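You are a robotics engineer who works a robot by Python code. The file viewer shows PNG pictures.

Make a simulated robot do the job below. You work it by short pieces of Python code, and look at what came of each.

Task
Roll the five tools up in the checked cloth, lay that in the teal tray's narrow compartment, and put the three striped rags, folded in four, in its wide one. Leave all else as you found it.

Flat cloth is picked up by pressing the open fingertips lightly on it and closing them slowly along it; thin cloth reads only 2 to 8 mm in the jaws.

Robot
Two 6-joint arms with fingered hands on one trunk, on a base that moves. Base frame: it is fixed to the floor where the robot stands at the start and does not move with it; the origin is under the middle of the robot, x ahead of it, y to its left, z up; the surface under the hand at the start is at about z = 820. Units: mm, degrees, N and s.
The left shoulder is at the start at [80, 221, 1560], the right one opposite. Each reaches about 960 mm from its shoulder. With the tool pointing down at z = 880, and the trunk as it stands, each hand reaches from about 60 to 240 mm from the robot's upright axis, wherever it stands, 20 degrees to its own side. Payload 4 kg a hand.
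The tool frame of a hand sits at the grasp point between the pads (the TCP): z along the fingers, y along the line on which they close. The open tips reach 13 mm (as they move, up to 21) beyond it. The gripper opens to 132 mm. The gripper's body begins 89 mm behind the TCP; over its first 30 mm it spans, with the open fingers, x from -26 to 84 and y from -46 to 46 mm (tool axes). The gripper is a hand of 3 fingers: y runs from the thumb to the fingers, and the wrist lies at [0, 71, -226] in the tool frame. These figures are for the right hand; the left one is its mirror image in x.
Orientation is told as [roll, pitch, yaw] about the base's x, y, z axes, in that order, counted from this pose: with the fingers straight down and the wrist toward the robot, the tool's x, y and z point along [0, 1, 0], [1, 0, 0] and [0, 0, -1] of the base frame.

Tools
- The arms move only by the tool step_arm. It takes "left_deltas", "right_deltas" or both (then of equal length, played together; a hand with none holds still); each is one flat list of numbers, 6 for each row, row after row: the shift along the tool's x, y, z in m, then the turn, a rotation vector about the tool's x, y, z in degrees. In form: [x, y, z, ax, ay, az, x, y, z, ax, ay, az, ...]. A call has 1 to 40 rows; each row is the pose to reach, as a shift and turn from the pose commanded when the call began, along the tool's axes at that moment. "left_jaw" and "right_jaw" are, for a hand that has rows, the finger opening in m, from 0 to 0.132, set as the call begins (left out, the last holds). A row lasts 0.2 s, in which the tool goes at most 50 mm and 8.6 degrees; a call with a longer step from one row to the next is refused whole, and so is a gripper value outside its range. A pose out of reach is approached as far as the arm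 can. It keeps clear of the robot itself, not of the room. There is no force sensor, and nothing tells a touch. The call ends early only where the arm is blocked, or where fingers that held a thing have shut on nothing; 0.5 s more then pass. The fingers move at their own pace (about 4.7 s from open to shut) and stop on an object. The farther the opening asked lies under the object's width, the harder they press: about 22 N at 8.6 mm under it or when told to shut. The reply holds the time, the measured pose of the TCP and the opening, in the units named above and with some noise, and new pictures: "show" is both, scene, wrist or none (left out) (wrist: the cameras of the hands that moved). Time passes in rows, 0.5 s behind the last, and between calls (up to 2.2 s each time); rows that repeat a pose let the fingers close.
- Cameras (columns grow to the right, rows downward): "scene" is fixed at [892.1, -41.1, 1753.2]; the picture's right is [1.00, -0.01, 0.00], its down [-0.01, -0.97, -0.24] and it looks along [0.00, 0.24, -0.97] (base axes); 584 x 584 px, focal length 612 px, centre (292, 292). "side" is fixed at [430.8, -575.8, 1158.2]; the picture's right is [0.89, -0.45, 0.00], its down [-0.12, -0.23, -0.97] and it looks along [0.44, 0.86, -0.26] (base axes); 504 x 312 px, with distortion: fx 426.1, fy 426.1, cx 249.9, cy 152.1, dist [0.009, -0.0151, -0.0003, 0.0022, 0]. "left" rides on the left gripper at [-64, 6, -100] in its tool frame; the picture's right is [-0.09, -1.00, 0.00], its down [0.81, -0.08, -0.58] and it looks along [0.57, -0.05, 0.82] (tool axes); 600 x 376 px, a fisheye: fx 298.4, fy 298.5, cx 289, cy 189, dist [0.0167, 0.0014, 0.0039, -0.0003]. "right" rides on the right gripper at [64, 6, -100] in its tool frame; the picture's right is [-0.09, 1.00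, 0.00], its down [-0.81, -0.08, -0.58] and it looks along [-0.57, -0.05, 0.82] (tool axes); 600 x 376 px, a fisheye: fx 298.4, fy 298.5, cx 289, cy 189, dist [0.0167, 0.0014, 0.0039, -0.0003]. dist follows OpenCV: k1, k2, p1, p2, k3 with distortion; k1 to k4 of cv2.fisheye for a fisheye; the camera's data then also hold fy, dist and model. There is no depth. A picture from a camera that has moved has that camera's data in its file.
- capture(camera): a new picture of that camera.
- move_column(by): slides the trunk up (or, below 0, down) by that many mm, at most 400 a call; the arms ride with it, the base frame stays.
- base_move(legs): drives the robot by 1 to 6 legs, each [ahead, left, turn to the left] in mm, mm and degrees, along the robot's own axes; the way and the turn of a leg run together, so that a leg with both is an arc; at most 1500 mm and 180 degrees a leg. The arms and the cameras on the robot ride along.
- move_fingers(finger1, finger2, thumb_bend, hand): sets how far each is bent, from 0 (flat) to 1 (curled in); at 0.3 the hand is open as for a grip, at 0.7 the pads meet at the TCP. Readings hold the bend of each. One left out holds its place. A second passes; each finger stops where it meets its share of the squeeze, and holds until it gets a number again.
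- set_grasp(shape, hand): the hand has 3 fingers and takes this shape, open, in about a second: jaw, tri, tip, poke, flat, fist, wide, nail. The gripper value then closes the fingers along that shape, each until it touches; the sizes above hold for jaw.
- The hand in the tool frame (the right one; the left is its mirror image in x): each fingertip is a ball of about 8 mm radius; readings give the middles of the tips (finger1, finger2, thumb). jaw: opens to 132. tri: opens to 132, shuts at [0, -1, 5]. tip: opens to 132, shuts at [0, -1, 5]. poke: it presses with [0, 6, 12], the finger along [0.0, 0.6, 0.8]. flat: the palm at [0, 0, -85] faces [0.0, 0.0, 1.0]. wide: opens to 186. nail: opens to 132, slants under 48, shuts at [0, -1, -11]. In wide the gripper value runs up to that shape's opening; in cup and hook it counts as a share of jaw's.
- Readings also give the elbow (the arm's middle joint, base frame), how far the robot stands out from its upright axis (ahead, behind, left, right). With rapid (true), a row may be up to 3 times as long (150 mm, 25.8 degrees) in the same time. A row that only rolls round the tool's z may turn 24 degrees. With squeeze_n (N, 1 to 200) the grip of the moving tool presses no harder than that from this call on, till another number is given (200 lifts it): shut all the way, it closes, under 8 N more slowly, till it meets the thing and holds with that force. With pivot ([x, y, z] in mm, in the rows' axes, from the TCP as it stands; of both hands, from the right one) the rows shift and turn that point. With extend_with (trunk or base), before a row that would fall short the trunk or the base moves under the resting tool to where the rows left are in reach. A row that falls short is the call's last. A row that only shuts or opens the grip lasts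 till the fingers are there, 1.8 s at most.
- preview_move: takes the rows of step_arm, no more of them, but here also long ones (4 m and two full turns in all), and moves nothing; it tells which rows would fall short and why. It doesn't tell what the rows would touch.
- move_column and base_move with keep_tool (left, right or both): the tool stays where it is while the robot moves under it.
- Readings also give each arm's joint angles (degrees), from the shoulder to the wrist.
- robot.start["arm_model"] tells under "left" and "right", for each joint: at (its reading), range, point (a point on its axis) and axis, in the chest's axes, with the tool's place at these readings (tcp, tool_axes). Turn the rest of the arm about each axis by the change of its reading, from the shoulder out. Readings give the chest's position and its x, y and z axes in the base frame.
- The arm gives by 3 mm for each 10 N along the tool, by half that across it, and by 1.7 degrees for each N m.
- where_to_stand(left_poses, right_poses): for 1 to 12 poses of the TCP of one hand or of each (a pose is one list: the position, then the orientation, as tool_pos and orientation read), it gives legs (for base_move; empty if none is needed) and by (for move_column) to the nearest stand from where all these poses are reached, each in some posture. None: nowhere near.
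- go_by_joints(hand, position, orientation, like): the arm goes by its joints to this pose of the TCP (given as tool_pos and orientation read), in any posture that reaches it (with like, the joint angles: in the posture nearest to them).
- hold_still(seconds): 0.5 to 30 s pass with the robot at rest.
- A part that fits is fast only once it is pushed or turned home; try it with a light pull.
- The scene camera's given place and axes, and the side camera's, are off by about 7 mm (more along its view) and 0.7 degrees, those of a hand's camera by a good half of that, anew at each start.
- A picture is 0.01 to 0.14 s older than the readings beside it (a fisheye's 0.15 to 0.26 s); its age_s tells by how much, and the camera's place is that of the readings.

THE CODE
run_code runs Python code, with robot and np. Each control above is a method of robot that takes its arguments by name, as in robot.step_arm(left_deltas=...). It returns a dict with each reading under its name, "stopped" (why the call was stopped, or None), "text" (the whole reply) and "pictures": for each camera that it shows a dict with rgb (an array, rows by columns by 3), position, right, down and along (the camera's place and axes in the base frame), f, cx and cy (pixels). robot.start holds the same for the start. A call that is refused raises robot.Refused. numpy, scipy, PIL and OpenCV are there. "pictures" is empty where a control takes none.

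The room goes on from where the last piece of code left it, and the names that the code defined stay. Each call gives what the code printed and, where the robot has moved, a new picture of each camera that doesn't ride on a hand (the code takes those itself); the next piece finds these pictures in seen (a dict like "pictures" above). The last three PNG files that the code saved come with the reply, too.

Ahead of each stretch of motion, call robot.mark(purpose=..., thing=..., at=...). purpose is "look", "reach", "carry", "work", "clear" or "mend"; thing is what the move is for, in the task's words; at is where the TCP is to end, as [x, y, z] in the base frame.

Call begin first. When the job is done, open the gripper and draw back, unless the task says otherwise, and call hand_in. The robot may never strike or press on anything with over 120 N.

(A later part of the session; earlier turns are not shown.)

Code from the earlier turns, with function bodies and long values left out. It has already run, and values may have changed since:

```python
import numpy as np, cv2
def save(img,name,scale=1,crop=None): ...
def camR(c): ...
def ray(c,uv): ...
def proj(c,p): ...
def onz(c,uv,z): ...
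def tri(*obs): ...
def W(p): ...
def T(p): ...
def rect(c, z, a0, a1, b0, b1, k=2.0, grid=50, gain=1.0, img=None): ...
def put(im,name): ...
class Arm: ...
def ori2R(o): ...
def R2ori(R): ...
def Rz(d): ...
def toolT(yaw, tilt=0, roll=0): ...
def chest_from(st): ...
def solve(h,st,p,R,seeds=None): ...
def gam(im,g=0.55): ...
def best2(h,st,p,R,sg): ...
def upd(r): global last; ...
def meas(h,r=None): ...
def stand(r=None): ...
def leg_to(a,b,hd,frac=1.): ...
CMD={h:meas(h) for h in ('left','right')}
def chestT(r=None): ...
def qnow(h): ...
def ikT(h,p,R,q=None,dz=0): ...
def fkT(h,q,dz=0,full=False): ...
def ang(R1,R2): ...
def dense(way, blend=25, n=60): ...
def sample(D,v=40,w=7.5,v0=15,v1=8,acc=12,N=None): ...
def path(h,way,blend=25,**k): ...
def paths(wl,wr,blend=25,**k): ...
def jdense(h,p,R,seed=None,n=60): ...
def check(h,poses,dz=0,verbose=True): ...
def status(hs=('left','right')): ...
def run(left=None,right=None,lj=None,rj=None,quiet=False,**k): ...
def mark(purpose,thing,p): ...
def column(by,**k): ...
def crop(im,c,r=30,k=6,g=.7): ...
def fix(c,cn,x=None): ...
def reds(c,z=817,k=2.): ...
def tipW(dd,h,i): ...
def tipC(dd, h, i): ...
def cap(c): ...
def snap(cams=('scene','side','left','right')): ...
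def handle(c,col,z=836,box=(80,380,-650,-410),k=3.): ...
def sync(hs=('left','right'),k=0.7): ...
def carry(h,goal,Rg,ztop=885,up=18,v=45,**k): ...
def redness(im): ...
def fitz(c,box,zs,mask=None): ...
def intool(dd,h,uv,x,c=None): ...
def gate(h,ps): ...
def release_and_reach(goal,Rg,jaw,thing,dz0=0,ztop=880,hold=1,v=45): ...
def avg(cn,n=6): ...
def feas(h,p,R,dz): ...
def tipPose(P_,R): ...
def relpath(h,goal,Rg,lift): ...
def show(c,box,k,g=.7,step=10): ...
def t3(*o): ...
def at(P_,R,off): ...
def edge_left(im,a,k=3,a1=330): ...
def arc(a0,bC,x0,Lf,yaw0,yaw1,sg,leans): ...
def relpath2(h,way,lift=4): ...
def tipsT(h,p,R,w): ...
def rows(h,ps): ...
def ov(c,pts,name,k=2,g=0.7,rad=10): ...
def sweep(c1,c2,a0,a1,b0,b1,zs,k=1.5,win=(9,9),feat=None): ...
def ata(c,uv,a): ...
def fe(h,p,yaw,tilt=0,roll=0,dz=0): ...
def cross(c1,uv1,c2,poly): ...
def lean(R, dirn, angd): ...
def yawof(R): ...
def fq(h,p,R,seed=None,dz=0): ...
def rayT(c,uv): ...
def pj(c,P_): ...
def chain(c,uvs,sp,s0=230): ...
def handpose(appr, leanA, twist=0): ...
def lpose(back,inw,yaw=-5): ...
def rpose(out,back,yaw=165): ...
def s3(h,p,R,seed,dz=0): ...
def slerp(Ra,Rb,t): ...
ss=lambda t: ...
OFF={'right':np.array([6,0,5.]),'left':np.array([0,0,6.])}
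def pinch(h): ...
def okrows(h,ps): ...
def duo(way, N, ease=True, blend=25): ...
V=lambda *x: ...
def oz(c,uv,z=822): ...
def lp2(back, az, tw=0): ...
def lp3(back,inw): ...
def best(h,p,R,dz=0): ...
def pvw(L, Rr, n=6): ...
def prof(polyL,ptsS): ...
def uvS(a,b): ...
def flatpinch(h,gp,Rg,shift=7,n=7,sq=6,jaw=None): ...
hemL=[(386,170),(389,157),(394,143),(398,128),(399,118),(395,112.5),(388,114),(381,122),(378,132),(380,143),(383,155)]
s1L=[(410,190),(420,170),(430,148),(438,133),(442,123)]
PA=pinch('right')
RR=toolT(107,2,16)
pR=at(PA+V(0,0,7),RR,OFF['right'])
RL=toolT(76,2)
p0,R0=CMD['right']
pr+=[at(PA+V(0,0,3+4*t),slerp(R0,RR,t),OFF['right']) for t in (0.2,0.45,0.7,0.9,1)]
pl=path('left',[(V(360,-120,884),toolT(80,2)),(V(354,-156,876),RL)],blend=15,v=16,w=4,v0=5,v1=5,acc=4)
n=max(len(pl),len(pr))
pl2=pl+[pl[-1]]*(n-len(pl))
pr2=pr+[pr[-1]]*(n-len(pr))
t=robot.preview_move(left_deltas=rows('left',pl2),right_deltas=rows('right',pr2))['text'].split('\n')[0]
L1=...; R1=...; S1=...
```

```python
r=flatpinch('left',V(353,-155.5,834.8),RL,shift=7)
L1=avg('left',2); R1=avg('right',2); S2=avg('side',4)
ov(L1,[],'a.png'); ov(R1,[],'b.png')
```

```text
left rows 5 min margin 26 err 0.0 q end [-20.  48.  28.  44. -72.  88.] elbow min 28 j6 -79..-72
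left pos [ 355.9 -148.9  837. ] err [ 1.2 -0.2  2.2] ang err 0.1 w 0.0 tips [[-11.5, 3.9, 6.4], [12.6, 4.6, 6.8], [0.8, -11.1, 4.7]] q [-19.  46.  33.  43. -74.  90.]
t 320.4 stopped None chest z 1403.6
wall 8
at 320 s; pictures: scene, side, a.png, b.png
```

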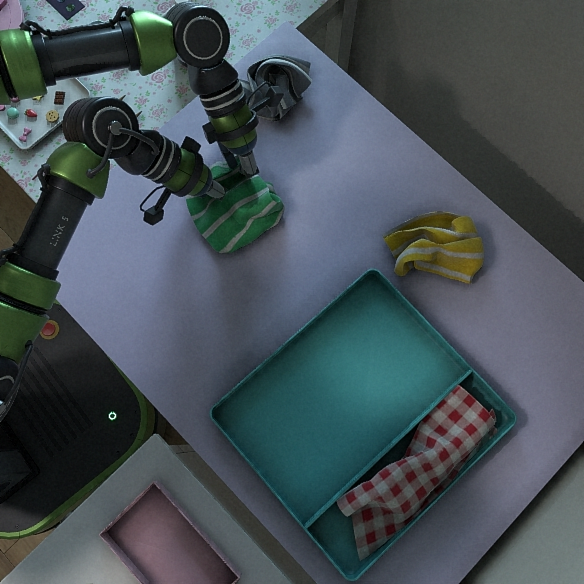

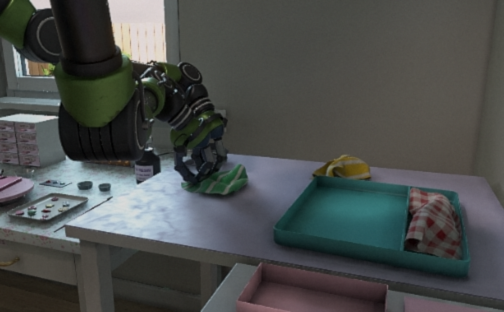

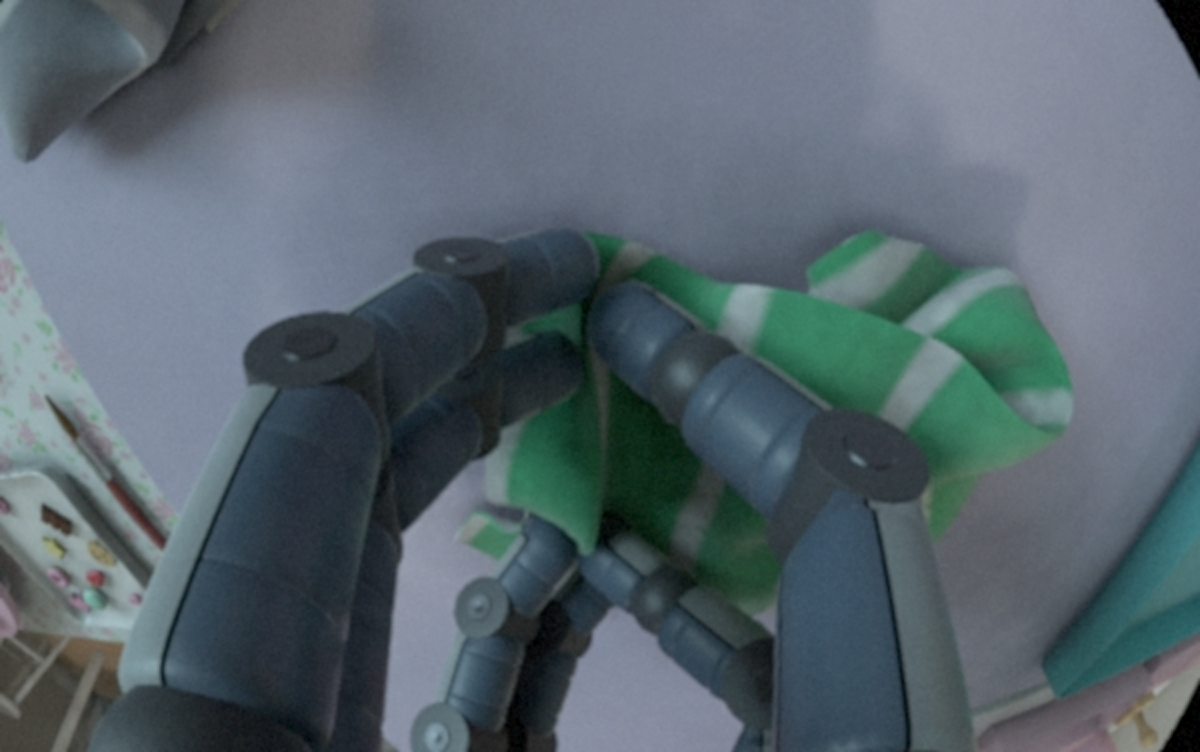

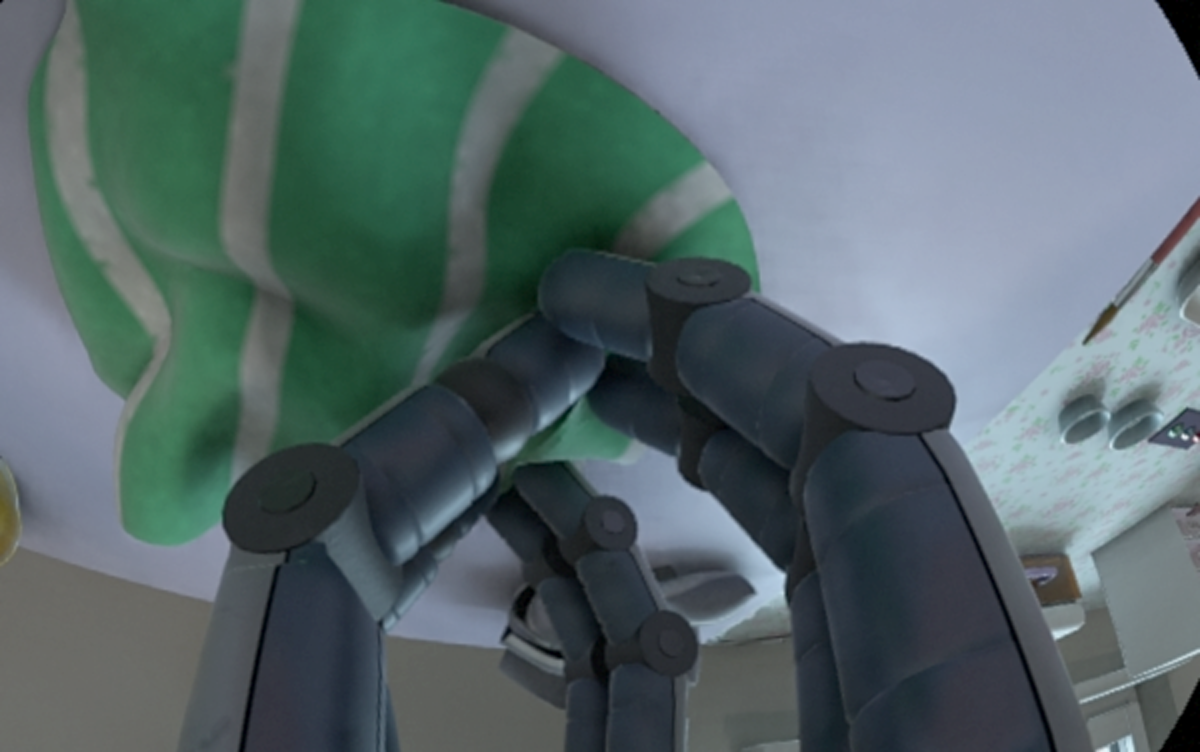

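```python
OFF['left']=V(0,-2,5)
PA=pinch('right'); PD=pinch('left'); print(PA,PD,np.linalg.norm(PA-PD))
RR=CMD['right'][1]; RL=CMD['left'][1]
RL2=toolT(82,2,0); RR2=toolT(104,2,18)
way=[(PA+V(0,0,10),RR,PD+V(0,0,14),RL),(V(284,-146,890),RR,V(350,-150,890),RL),(V(268,-128,965),RR2,V(335,-128,965),RL2)]
pl,pr=duo(way,11,blend=25)
pl=[(CMD['left'][0]+V(0,0,1),RL),(CMD['left'][0]+V(0,0,2),RL)]+pl; pr=[CMD['right']]*2+pr
t=robot.preview_move(left_deltas=rows('left',pl),right_deltas=rows('right',pr))['text'].split('\n')[0]; print(t)
if t.startswith('every'):
    mark('work','green striped rag',V(268,-128,1050))
    r=run(left=pl,right=pr,lj=0,rj=0,squeeze_n=14)
    column(85)
    for h in ('left','right'): CMD[h]=(CMD[h][0]+V(0,0,85),CMD[h][1])
    status()
    L1=avg('left',2); R1=avg('right',2); S2=avg('side',4)
    ov(L1,[],'a.png'); ov(R1,[],'b.png'); put(show(S2,(130,50,270,210),6,0.6,10),'c.png')
```

```text
[ 288.9 -144.3  836.7] [ 354.2 -150.8  829.9] 65.92996881898263
(np.float64(16.5), np.float64(1.2)) (np.float64(16.2), np.float64(0.7))
left rows 11 min margin 21 err 0.0 q end [-18.  36.  72.  40. -94. 113.] elbow min 32 j6 -94..-75
right rows 11 min margin 11 err 0.0 q end [ -30.   16.  103.  -46. -104.  -90.] elbow min 84 j6 -104..-87
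every row is in reach
left pos [ 335.1 -125.5  970.2] err [-0.2  0.3  0.3] ang err 0.3 w 0.0 tips [[-12.1, -1.4, 4.7], [12.3, 3.6, 4.6], [0.1, -6.1, 4.4]] q [-18.  36.  73.  40. -94. 113.]
right pos [ 266.2 -126.5  970. ] err [ 0.2 -0.2  0.3] ang err 0.6 w 0.0 tips [[11.9, 1.7, 3.6], [-12.2, 7.0, 6.8], [-0.9, -4.7, 3.7]] q [ -30.   15.  104.  -46. -105.  -91.]
t 323.8 stopped None chest z 1403.6
wall 16
left pos [ 335.7 -126.1 1054.5] err [ 0.4 -0.2 -0.4] ang err 0.3 w 0.0 tips [[-12.1, -1.4, 4.7], [12.3, 3.6, 4.6], [0.1, -6.1, 4.4]] q [-18.  36.  73.  40. -94. 113.]
right pos [ 266.3 -126.3 1054.4] err [ 0.3 -0.1 -0.3] ang err 0.5 w 0.0 tips [[11.9, 1.7, 3.6], [-12.2, 7.0, 6.8], [-0.9, -4.7, 3.7]] q [ -30.   15.  104.  -46. -105.  -91.]
t 326.0 stopped None chest z 1488.2
at 329 s; pictures: scene, side, a.png, b.png, c.png
```

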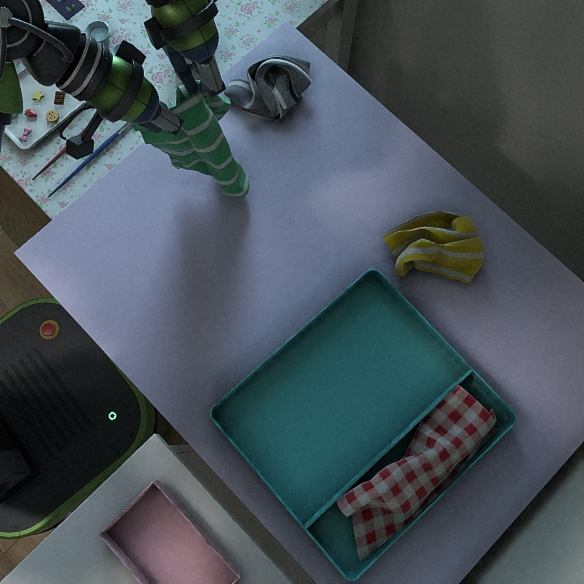

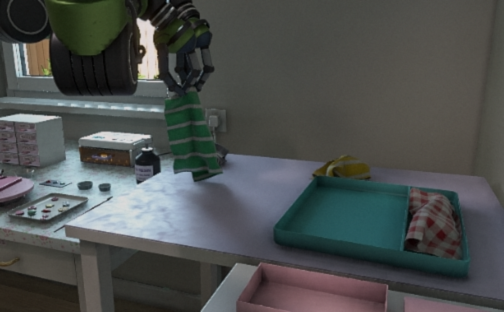

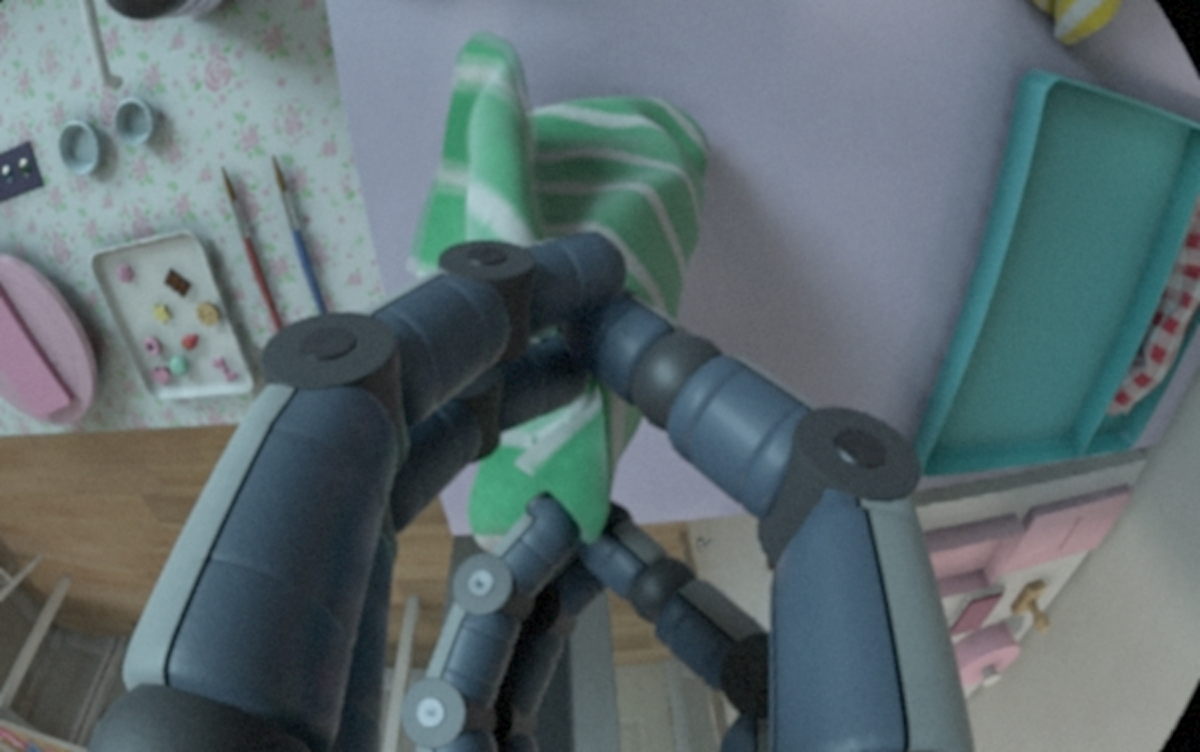

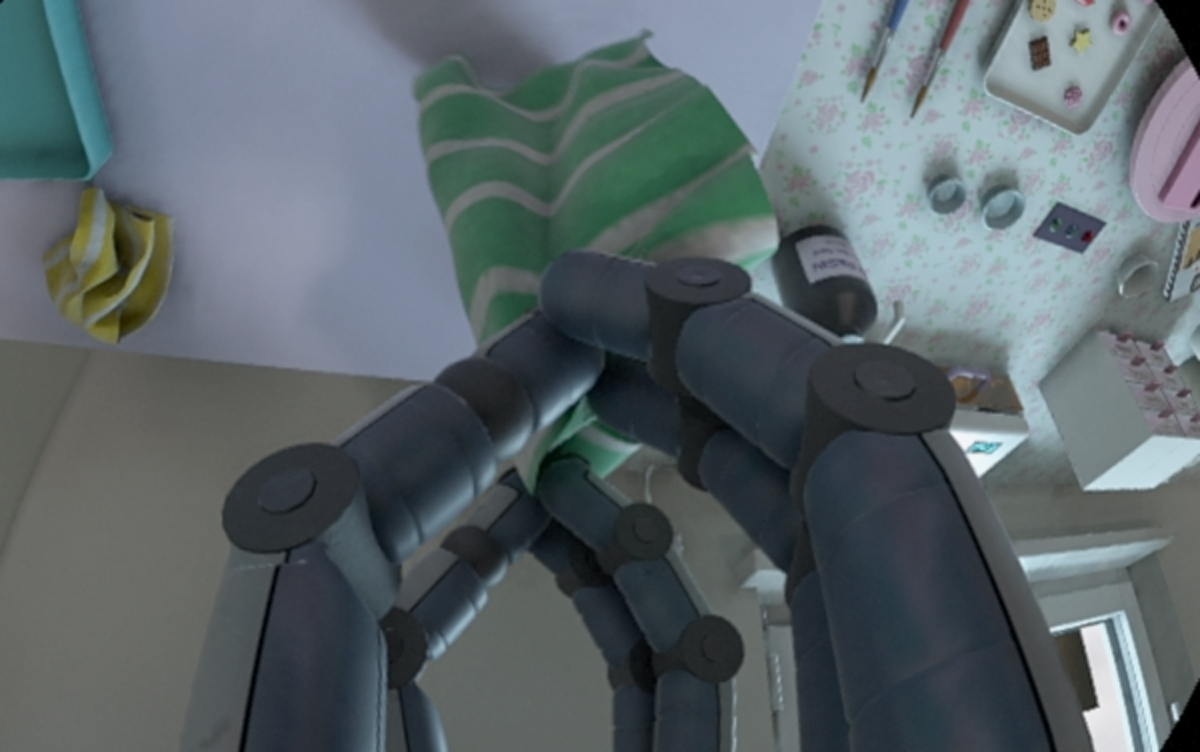

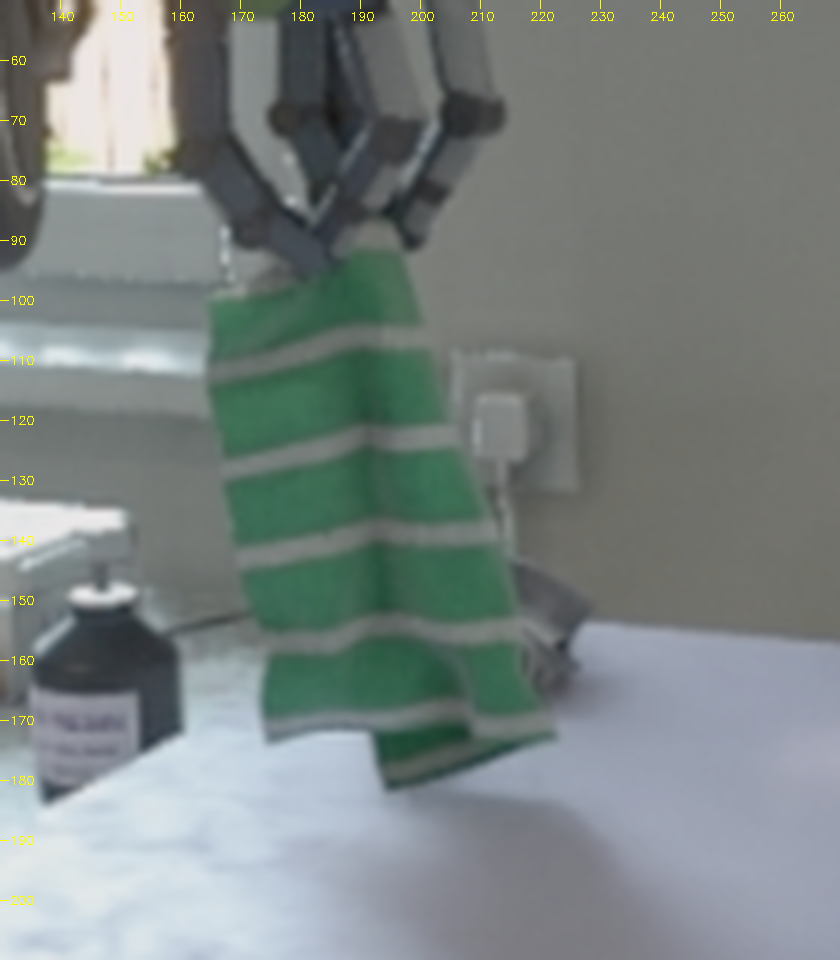

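```python
L1=avg('left',5); R1=avg('right',4); S2=avg('side',8); S1=avg('scene',6)
put(show(L1,(190,0,370,290),4,0.8,10),'a.png'); put(show(S1,(115,65,265,205),7.5,0.8,10),'b.png'); put(show(R1,(195,5,400,260),4.5,0.8,10),'c.png')
```

```text
at 329 s; pictures: a.png, b.png, c.png
```

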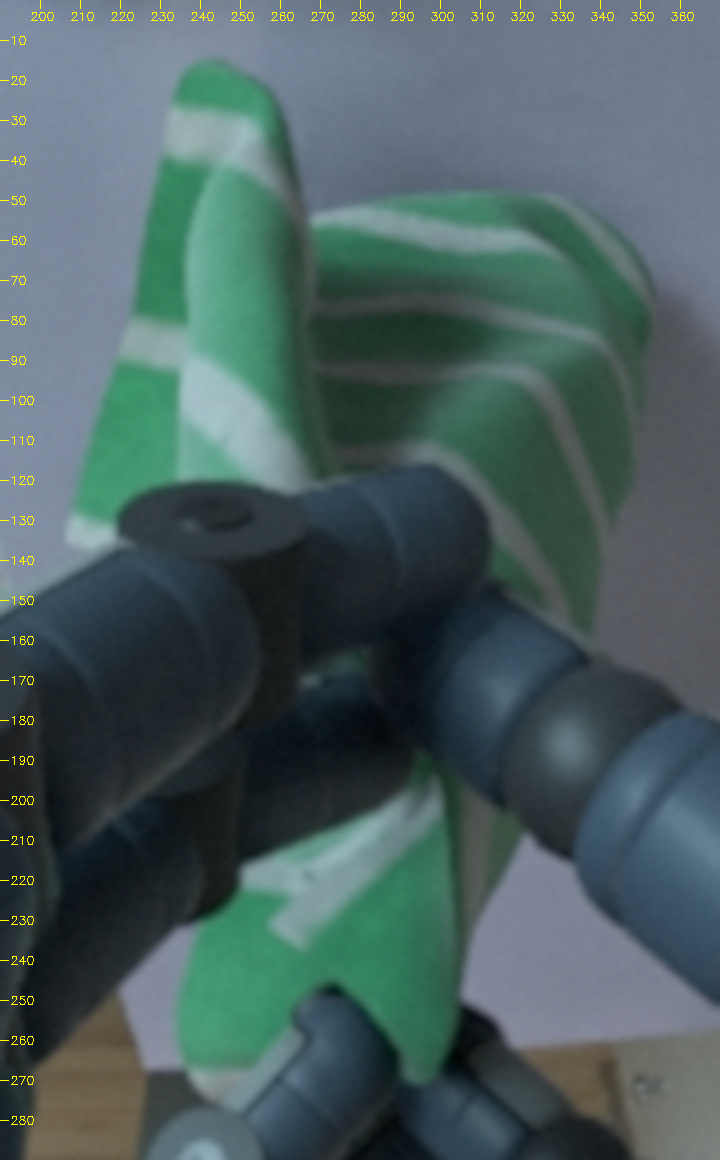

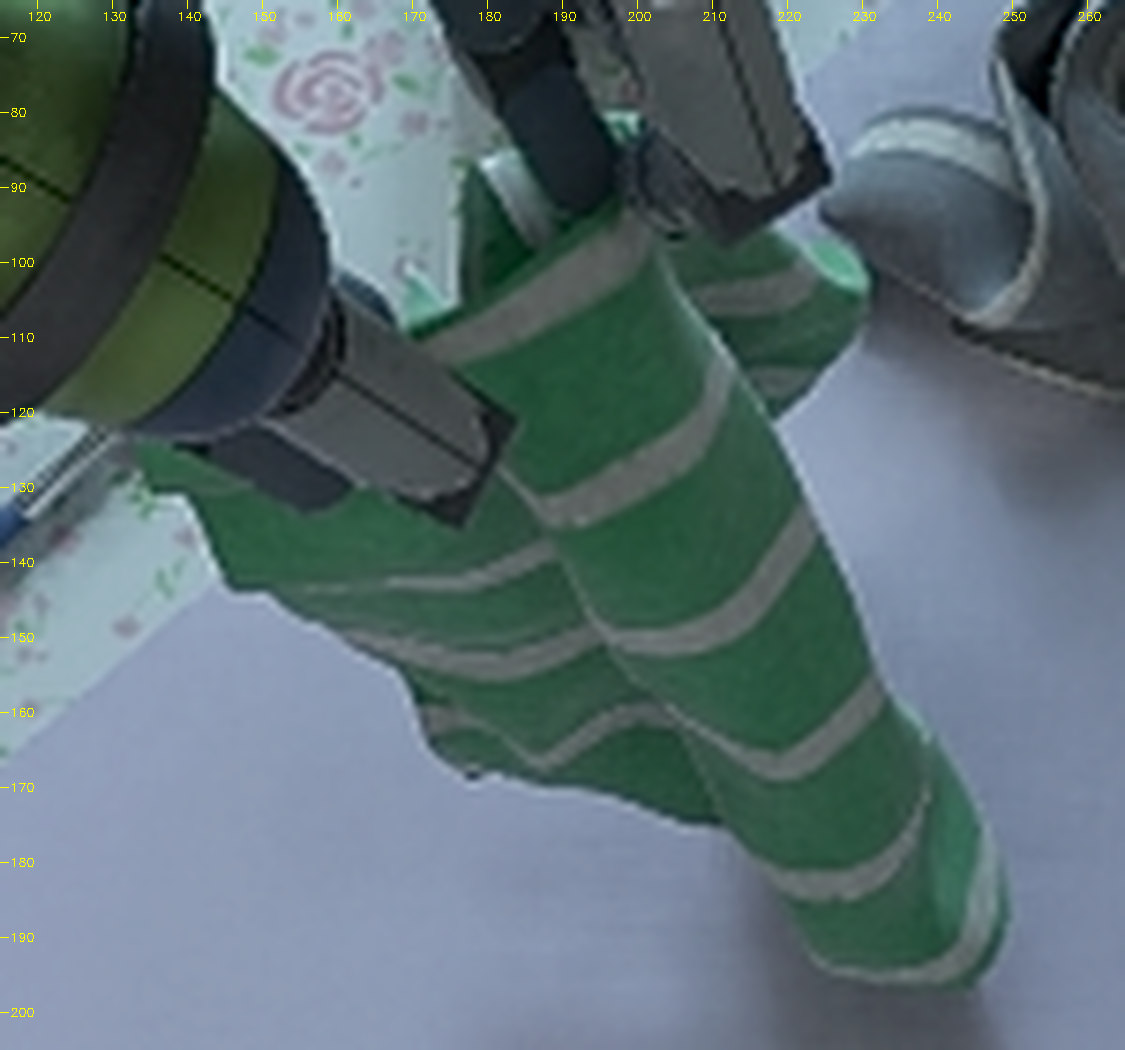

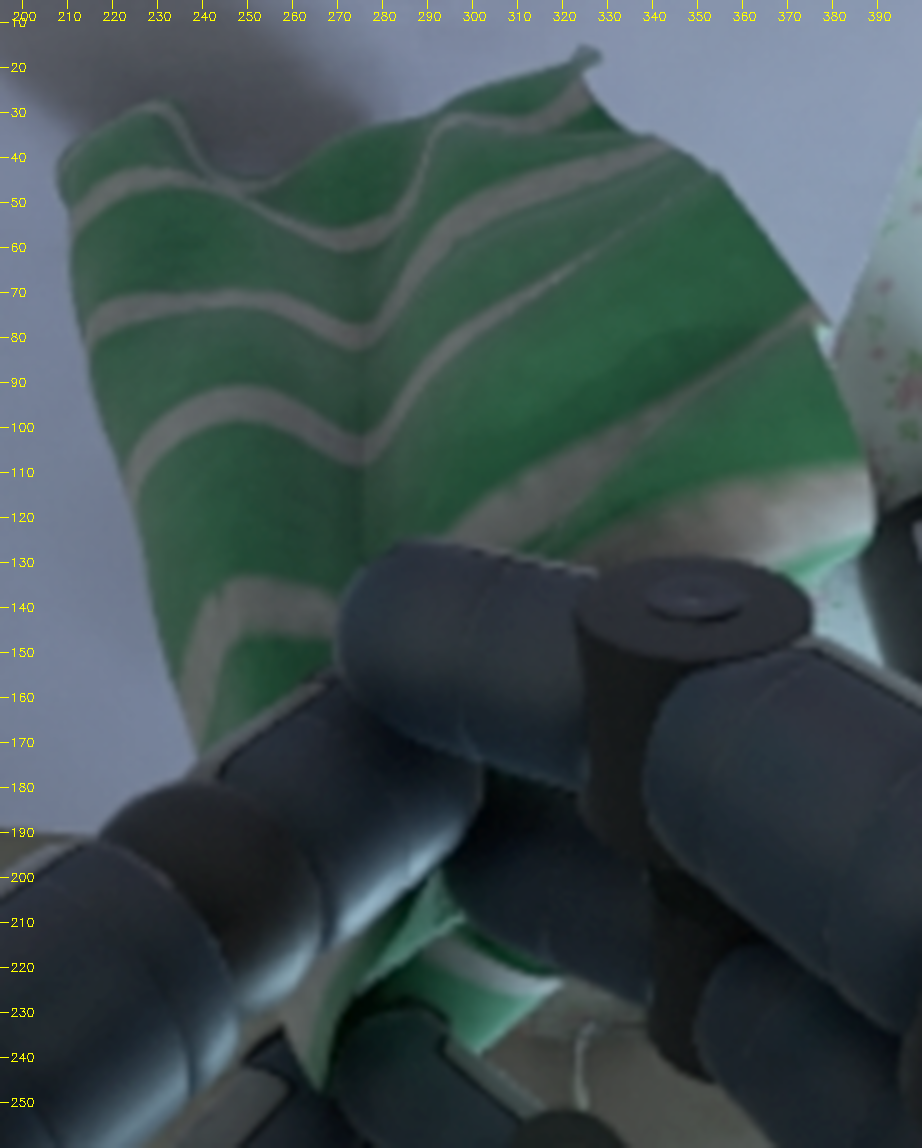

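```python
def lair(phi,leanA,roll=0):
    # left hand pointing to azimuth phi, leaning leanA from vertical, camera on top
    return lean(toolT(phi+90),phi+180,leanA)
for dz in (0,90):
    print('dz',dz)
    for p in ((230,-220,1140),(180,-220,1140)):
        print(' R',p,[s3('right',p,toolT(y,0,ro),[-10,10,100,-20,-90,-y],dz) for y,ro in ((130,10),(150,0),(150,15),(162,5))])
    for p in ((200,-60,950),(220,-170,930)):
        for le in (45,65,80):
            print(' L',p,le,[s3('left',p,lair(phi,le),[-20,20,90,30,-70,phi+110],dz) for phi in (0,-30,-60,-90)])
print('front edge, left vertical',[s3('left',(-25,-50,1015),toolT(y),[-50,-10,120,30,-90,y+50],90) for y in (20,35,50,70)])
print('lay, left vertical',[s3('left',(130,-50,845),toolT(y),[-30,0,90,30,-70,y+30],90) for y in (0,20,35,50,70)])
print('lay far, left vertical',[s3('left',(260,-50,950),toolT(y),[-30,0,90,30,-70,y+30],90) for y in (0,20,35,50,70)])
```

```text
dz 0
 R (230, -220, 1140) ['122/-31/-105/-133', '120/-25/-103/-153', '126/-11/-97/-146', '123/-12/-99/-160']
 R (180, -220, 1140) ['131/-32/-108/-134', '129/-27/-106/-153', '134/-12/-99/-146', '132/-13/-102/-160']
 L (200, -60, 950) 45 ['109/18/-40/101', '107/52/-69/54', '95/58/-101/32', '78/51/-115/10!']
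 L (200, -60, 950) 65 ['102/5/-13/102', '101/71/-56/22', '88/70/-96/9', '66/61/-115/-7!']
 L (200, -60, 950) 80 ['91/26/9/71', '91/92/-54/-7', '77/81/-96/-9', '49/66/-115/-24!']
 L (220, -170, 930) 45 ['93/3/-35/119', '93/47/-56/62', '82/57/-87/36', '61/52/-110/12']
 L (220, -170, 930) 65 ['85/-42/-15/151', '88/70/-39/27', '76/72/-80/10', '47/63/-107/-10']
 L (220, -170, 930) 80 ['67/-122/-24/172!', '78/102/-36/-14', '65/85/-80/-12', '15/68/-105/-36!']
dz 90
 R (230, -220, 1140) ['115/-29/-92/-126', '113/-25/-90/-147', '118/-11/-81/-143', '116/-12/-84/-157']
 R (180, -220, 1140) ['123/-30/-94/-125', '121/-26/-92/-146', '126/-12/-82/-143', '124/-12/-86/-156']
 L (200, -60, 950) 45 ['92/27/-27/90', '90/58/-61/41', '78/56/-93/19', '57/44/-113/-4']
 L (200, -60, 950) 65 ['82/-23/3/129', '81/82/-52/4', '67/70/-90/-6', '33/52/-109/-28']
 L (200, -60, 950) 80 ['68/10/25/88', '67/103/-56/-27', '49/79/-93/-28', '3/53/-107/-52!']
 L (220, -170, 930) 45 ['74/6/-20/116', '74/57/-46/47', '62/59/-78/21', '26/48/-95/-7']
 L (220, -170, 930) 65 ['54/-120/-19/172!', '65/92/-36/0', '50/76/-75/-8', '28/58/-100/-24!']
 L (220, -170, 930) 80 ['41/27/34/76', '48/124/-44/-42', '12/92/-79/-44', '2/63/-100/-48!']
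front edge, left vertical ['113/40/-115/76!', '115/41/-109/86', '117/41/-100/97', '120/37/-86/113']
lay, left vertical ['49/19/-103/29', '54/29/-98/44', '58/34/-92/56', '62/39/-85/67', '68/42/-74/83']
lay far, left vertical ['39/16/-112/25', '45/27/-108/43', '51/33/-103/56', '57/37/-97/69', '64/40/-87/86']
at 329 s; pictures: none, as the robot has not moved
```

```python
pL0,RL0=CMD['left']; pR0,RR0=CMD['right']
RLa=lair(-48,55); pLa=V(175,-45,955)
pl=[(pL0+V(0,0,z_),RL0) for z_ in (0,1,3)]
pl+=sample(dense([pl[-1],(V(335,-70,1065),toolT(78,4,4)),(V(255,-10,1010),lair(-35,30)),(pLa,RLa)],blend=40),v=26,w=6.5,v0=10,v1=7,acc=7)
RRh=toolT(150,0,14); pRh=V(235,-205,1142)
pr=[(pR0,RR0)]*4
pr+=sample(dense([(pR0,RR0),(V(255,-160,1105),toolT(120,1,17)),(pRh,RRh)],blend=30),v=16,w=5,v0=5,v1=3,acc=3)
print(len(pl),len(pr),okrows('left',pl),okrows('right',pr)); gate('left',pl); gate('right',pr)
n=max(len(pl),len(pr)); pl2=pl+[pl[-1]]*(n-len(pl)); pr2=pr+[pr[-1]]*(n-len(pr))
t=robot.preview_move(left_deltas=rows('left',pl2),right_deltas=rows('right',pr2))['text'].split('\n')[0]; print(n,t)
if t.startswith('every'):
    mark('mend','green striped rag',pLa)
    r=run(left=pl,right=pr,lj=42)
    L1=avg('left',3); R1=avg('right',3); S2=avg('side',4); S1=avg('scene',3)
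    ov(L1,[],'a.png'); ov(R1,[],'b.png'); put(show(S2,(110,10,310,220),5,0.6,10),'c.png')
```

```text
17 18 (np.float64(23.8), np.float64(6.4)) (np.float64(15.0), np.float64(4.8))
left rows 17 min margin 14 err 0.0 q end [ -3. -12. 103.  64. -87.  27.] elbow min 72 j6 -101..-87
right rows 18 min margin 11 err 0.0 q end [ -11.   14.  124.  -14.  -97. -145.] elbow min 103 j6 -104..-97
18 every row is in reach
left pos [174.9 -44.7 955.9] err [-0.1  0.3  0.9] ang err 0.3 w 42.2 tips [[-11.1, 29.3, 5.2], [12.8, 29.5, 5.4], [0.3, -30.3, 4.5]] q [ -3. -12. 104.  64. -87.  28.]
right pos [ 235.6 -205.1 1142.8] err [ 0.6 -0.1  0.8] ang err 0.1 w 0.0 tips [[11.9, 1.7, 3.6], [-12.2, 7.0, 6.8], [-0.9, -4.7, 3.7]] q [ -11.   14.  125.  -14.  -98. -145.]
t 333.9 stopped None chest z 1488.2
wall 17
at 335 s; pictures: scene, side, a.png, b.png, c.png
```

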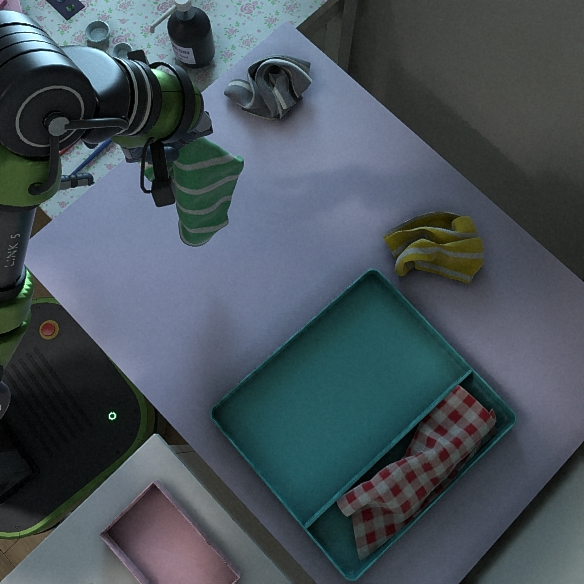

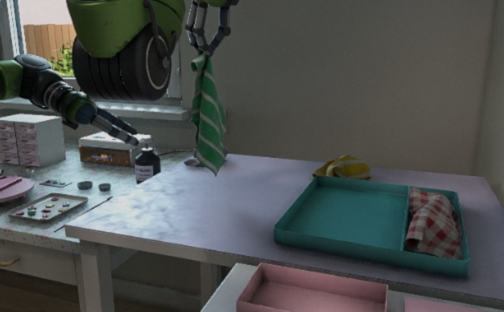

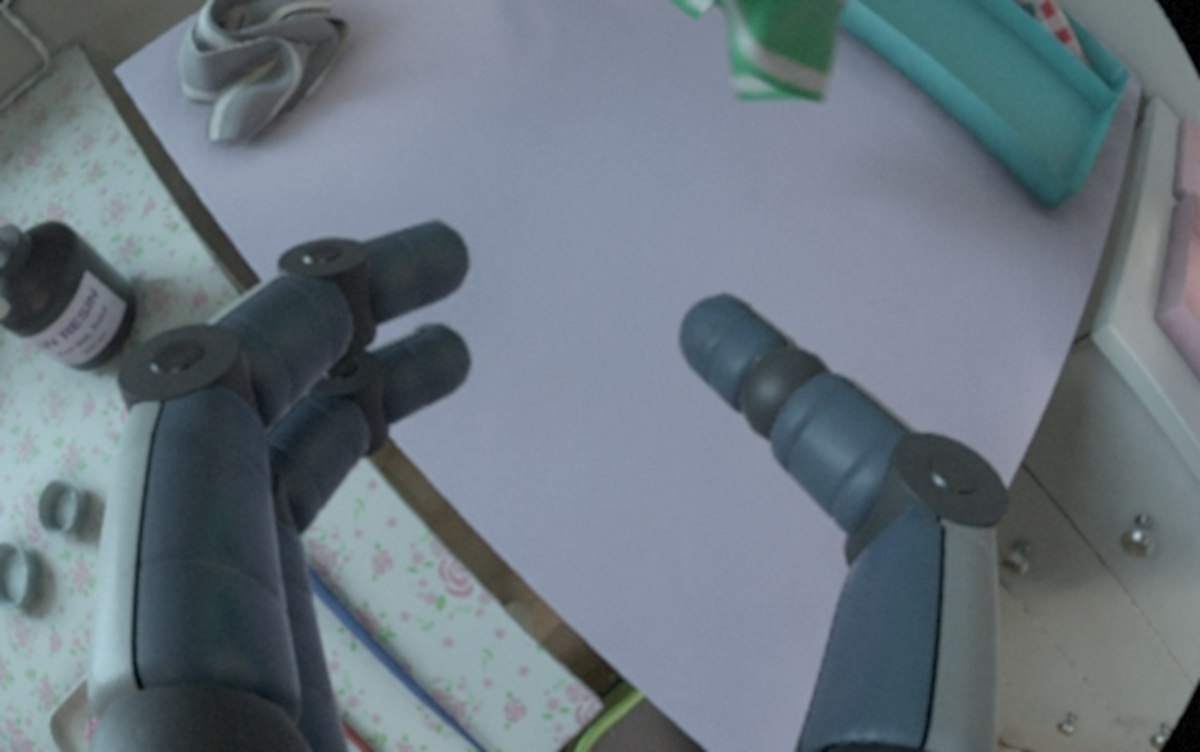

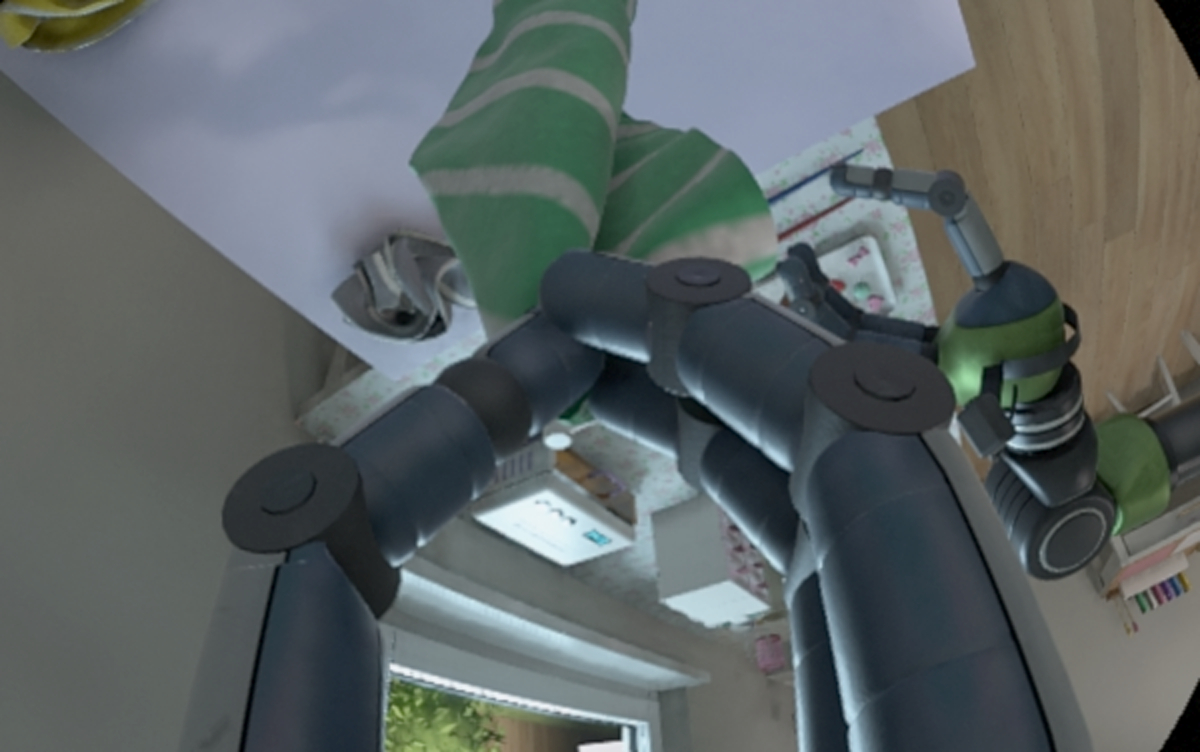

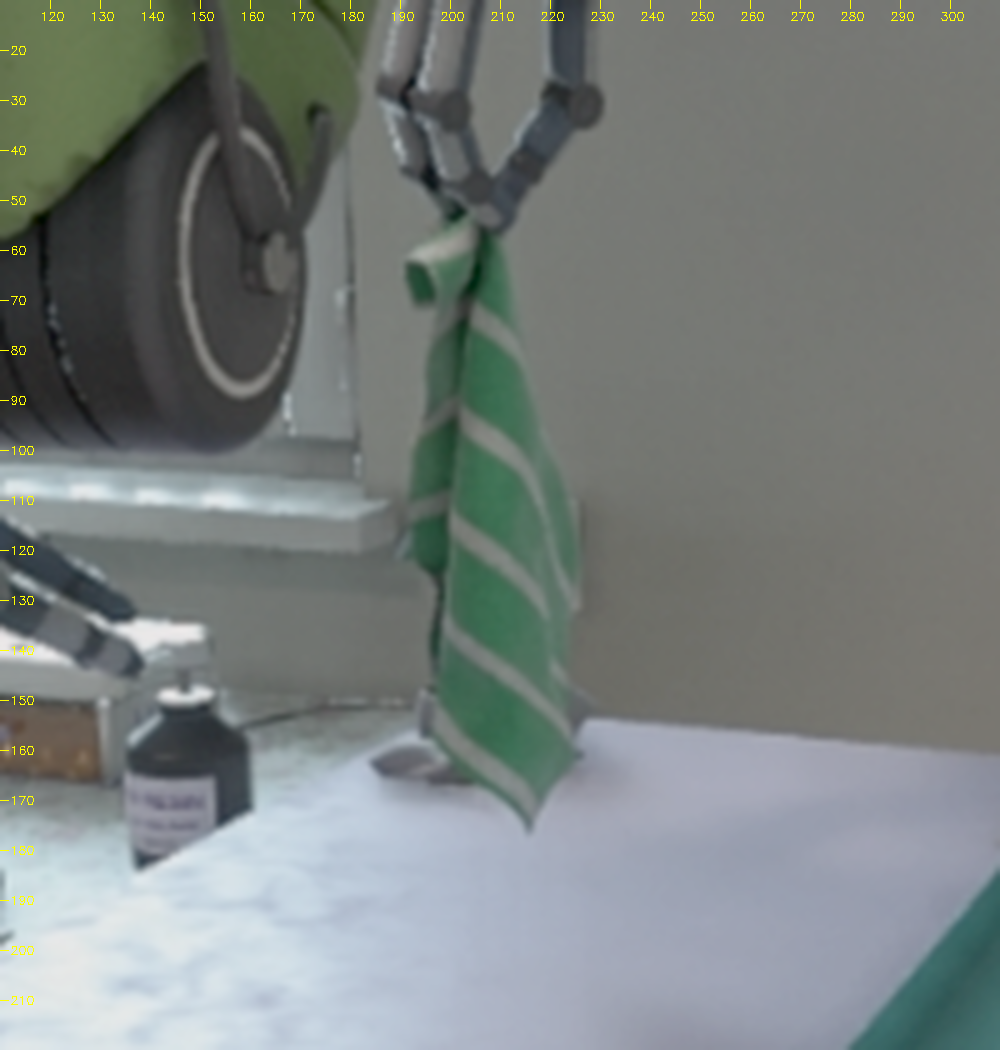

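```python
L1=avg('left',4); R1=avg('right',4); S2=avg('side',12); S1=avg('scene',8)
put(show(S1,(135,115,260,255),8,0.7,10),'a.png'); put(show(S2,(180,45,240,185),8,0.55,10),'b.png'); put(show(L1,(320,0,440,70),8,0.8,10),'c.png')
print(L1['position'],L1['along'])
```

```text
[ 562.2  357.9 1061.1] [ 0.3 -0.1 -0.9]
at 335 s; pictures: a.png, b.png, c.png
```

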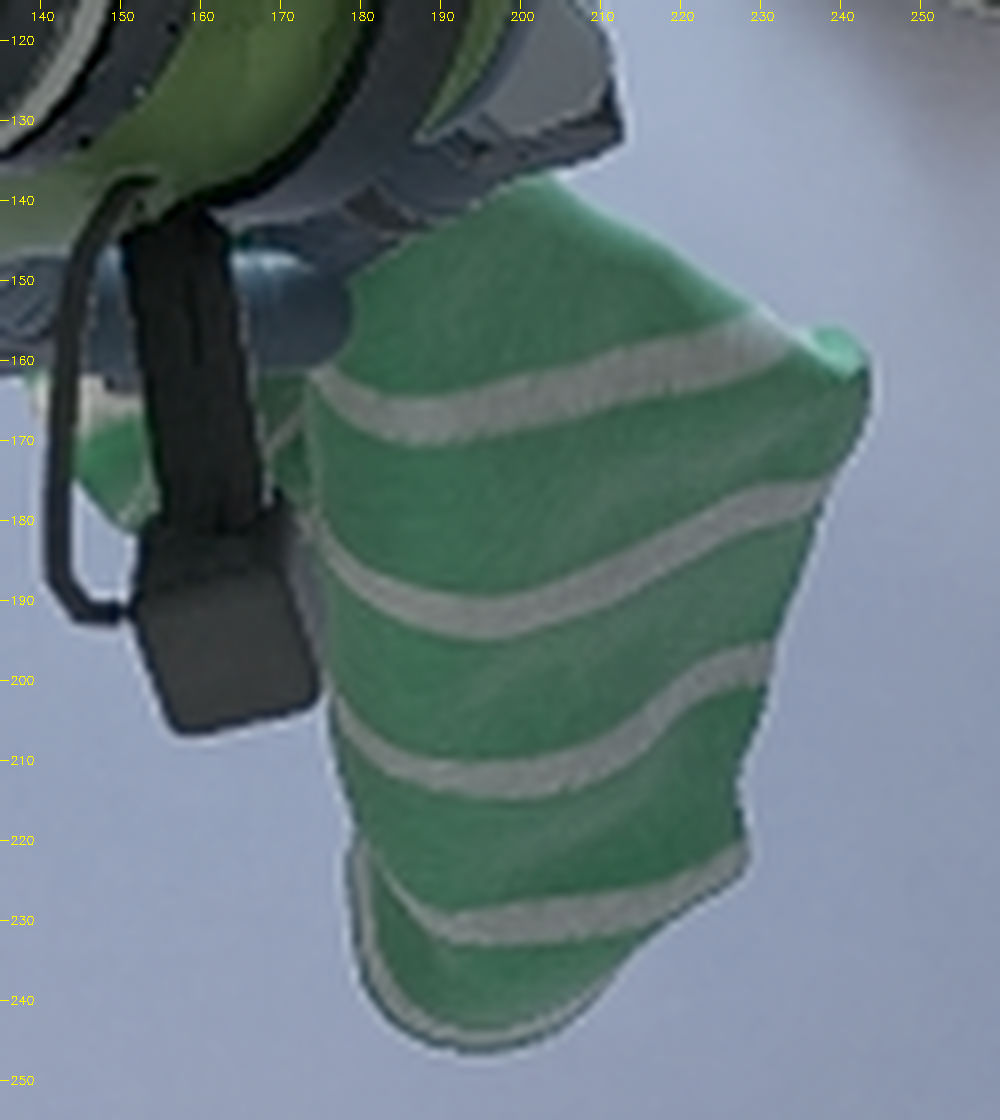

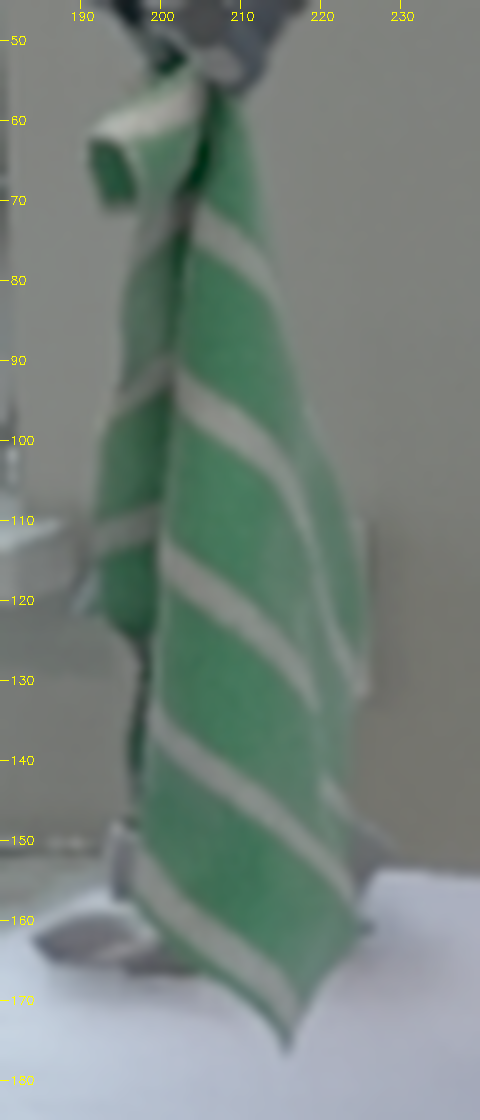

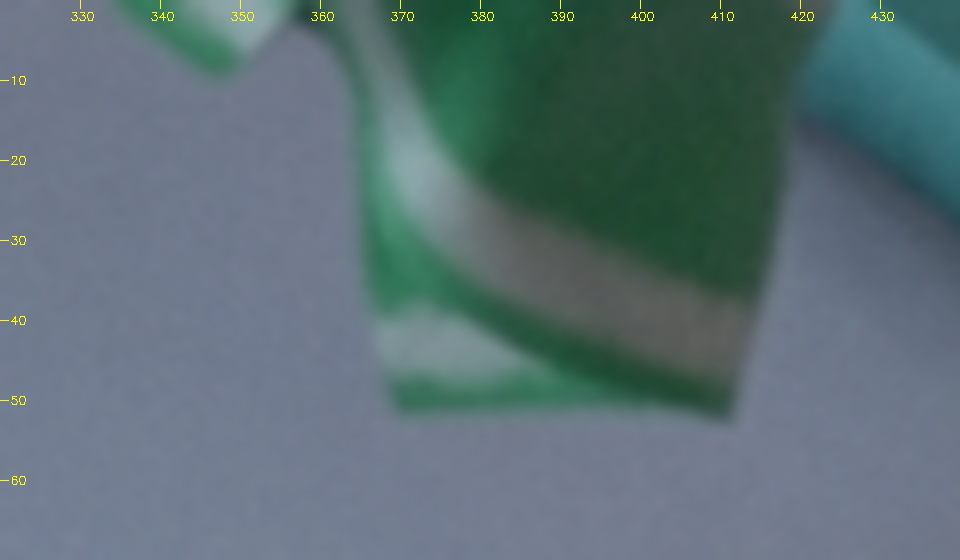

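```python
print('C',t3((L1,(369,51)),(S2,(216,176))),t3((L1,(412,52)),(S2,(216,176))))
for uv in [(190,121),(197,125),(197,150),(226,161),(225,131)]:
    print(uv,t3((L1,(347,9)),(S2,uv)),t3((L1,(369,51)),(S2,uv)))
print(t3((S1,(243,160)),(S2,(225,131))),t3((S1,(228,222)),(S2,(226,161))))
```

```text
C (array([ 231.4, -220. ,  869.7]), [2.3, 2.3]) (array([ 197.4, -237.2,  883.9]), [0.4, 0.4])
(190, 121) (array([ 230. , -150. ,  973.6]), [20.6, 20.6]) (array([ 209.9, -149.9,  969.6]), [31.8, 31.8])
(197, 125) (array([ 237.3, -163. ,  963.8]), [20.9, 20.9]) (array([ 215.2, -162.8,  959.6]), [33.2, 33.2])
(197, 150) (array([ 240. , -174.3,  927.8]), [2.9, 2.9]) (array([ 216.4, -175.8,  921.4]), [11.8, 11.8])
(226, 161) (array([ 271.1, -227.6,  893.4]), [3.4, 3.4]) (array([ 239.1, -227.7,  886.8]), [22.2, 22.2])
(225, 131) (array([ 265.4, -211.8,  938.8]), [31.8, 31.8]) (array([ 235.4, -210.2,  934.5]), [47.3, 47.3])
(array([ 327.3, -200.8,  954.6]), [3.6, 3.6]) (array([ 259.4, -232.7,  900.4]), [1.6, 1.6])
at 335 s; pictures: none, as the robot has not moved
```

```python
RLa=lair(-52,80); pLa=V(185,-60,965)
pl=path('left',[(pLa,RLa)],v=20,w=6.5,v0=8,v1=6); gate('left',pl)
mark('reach','green striped rag',pLa)
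r=run(left=pl)
L1=avg('left',4); LA=L1
ov(L1,[],'a.png'); put(show(L1,(270,0,470,180),5.5,0.7,10),'b.png')
```

```text
left rows 5 min margin 28 err 0.0 q end [  1. -10.  87.  83. -87.  -5.] elbow min 87 j6 -87..-86
left pos [184.8 -59.4 965.5] err [-0.2  0.6  0.5] ang err 0.2 w 42.2 tips [[-11.1, 29.3, 5.2], [12.8, 29.5, 5.4], [0.3, -30.3, 4.5]] q [  1. -10.  89.  83. -87.  -5.]
t 336.9 stopped None chest z 1488.2
wall 4
at 337 s; pictures: scene, side, a.png, b.png
```

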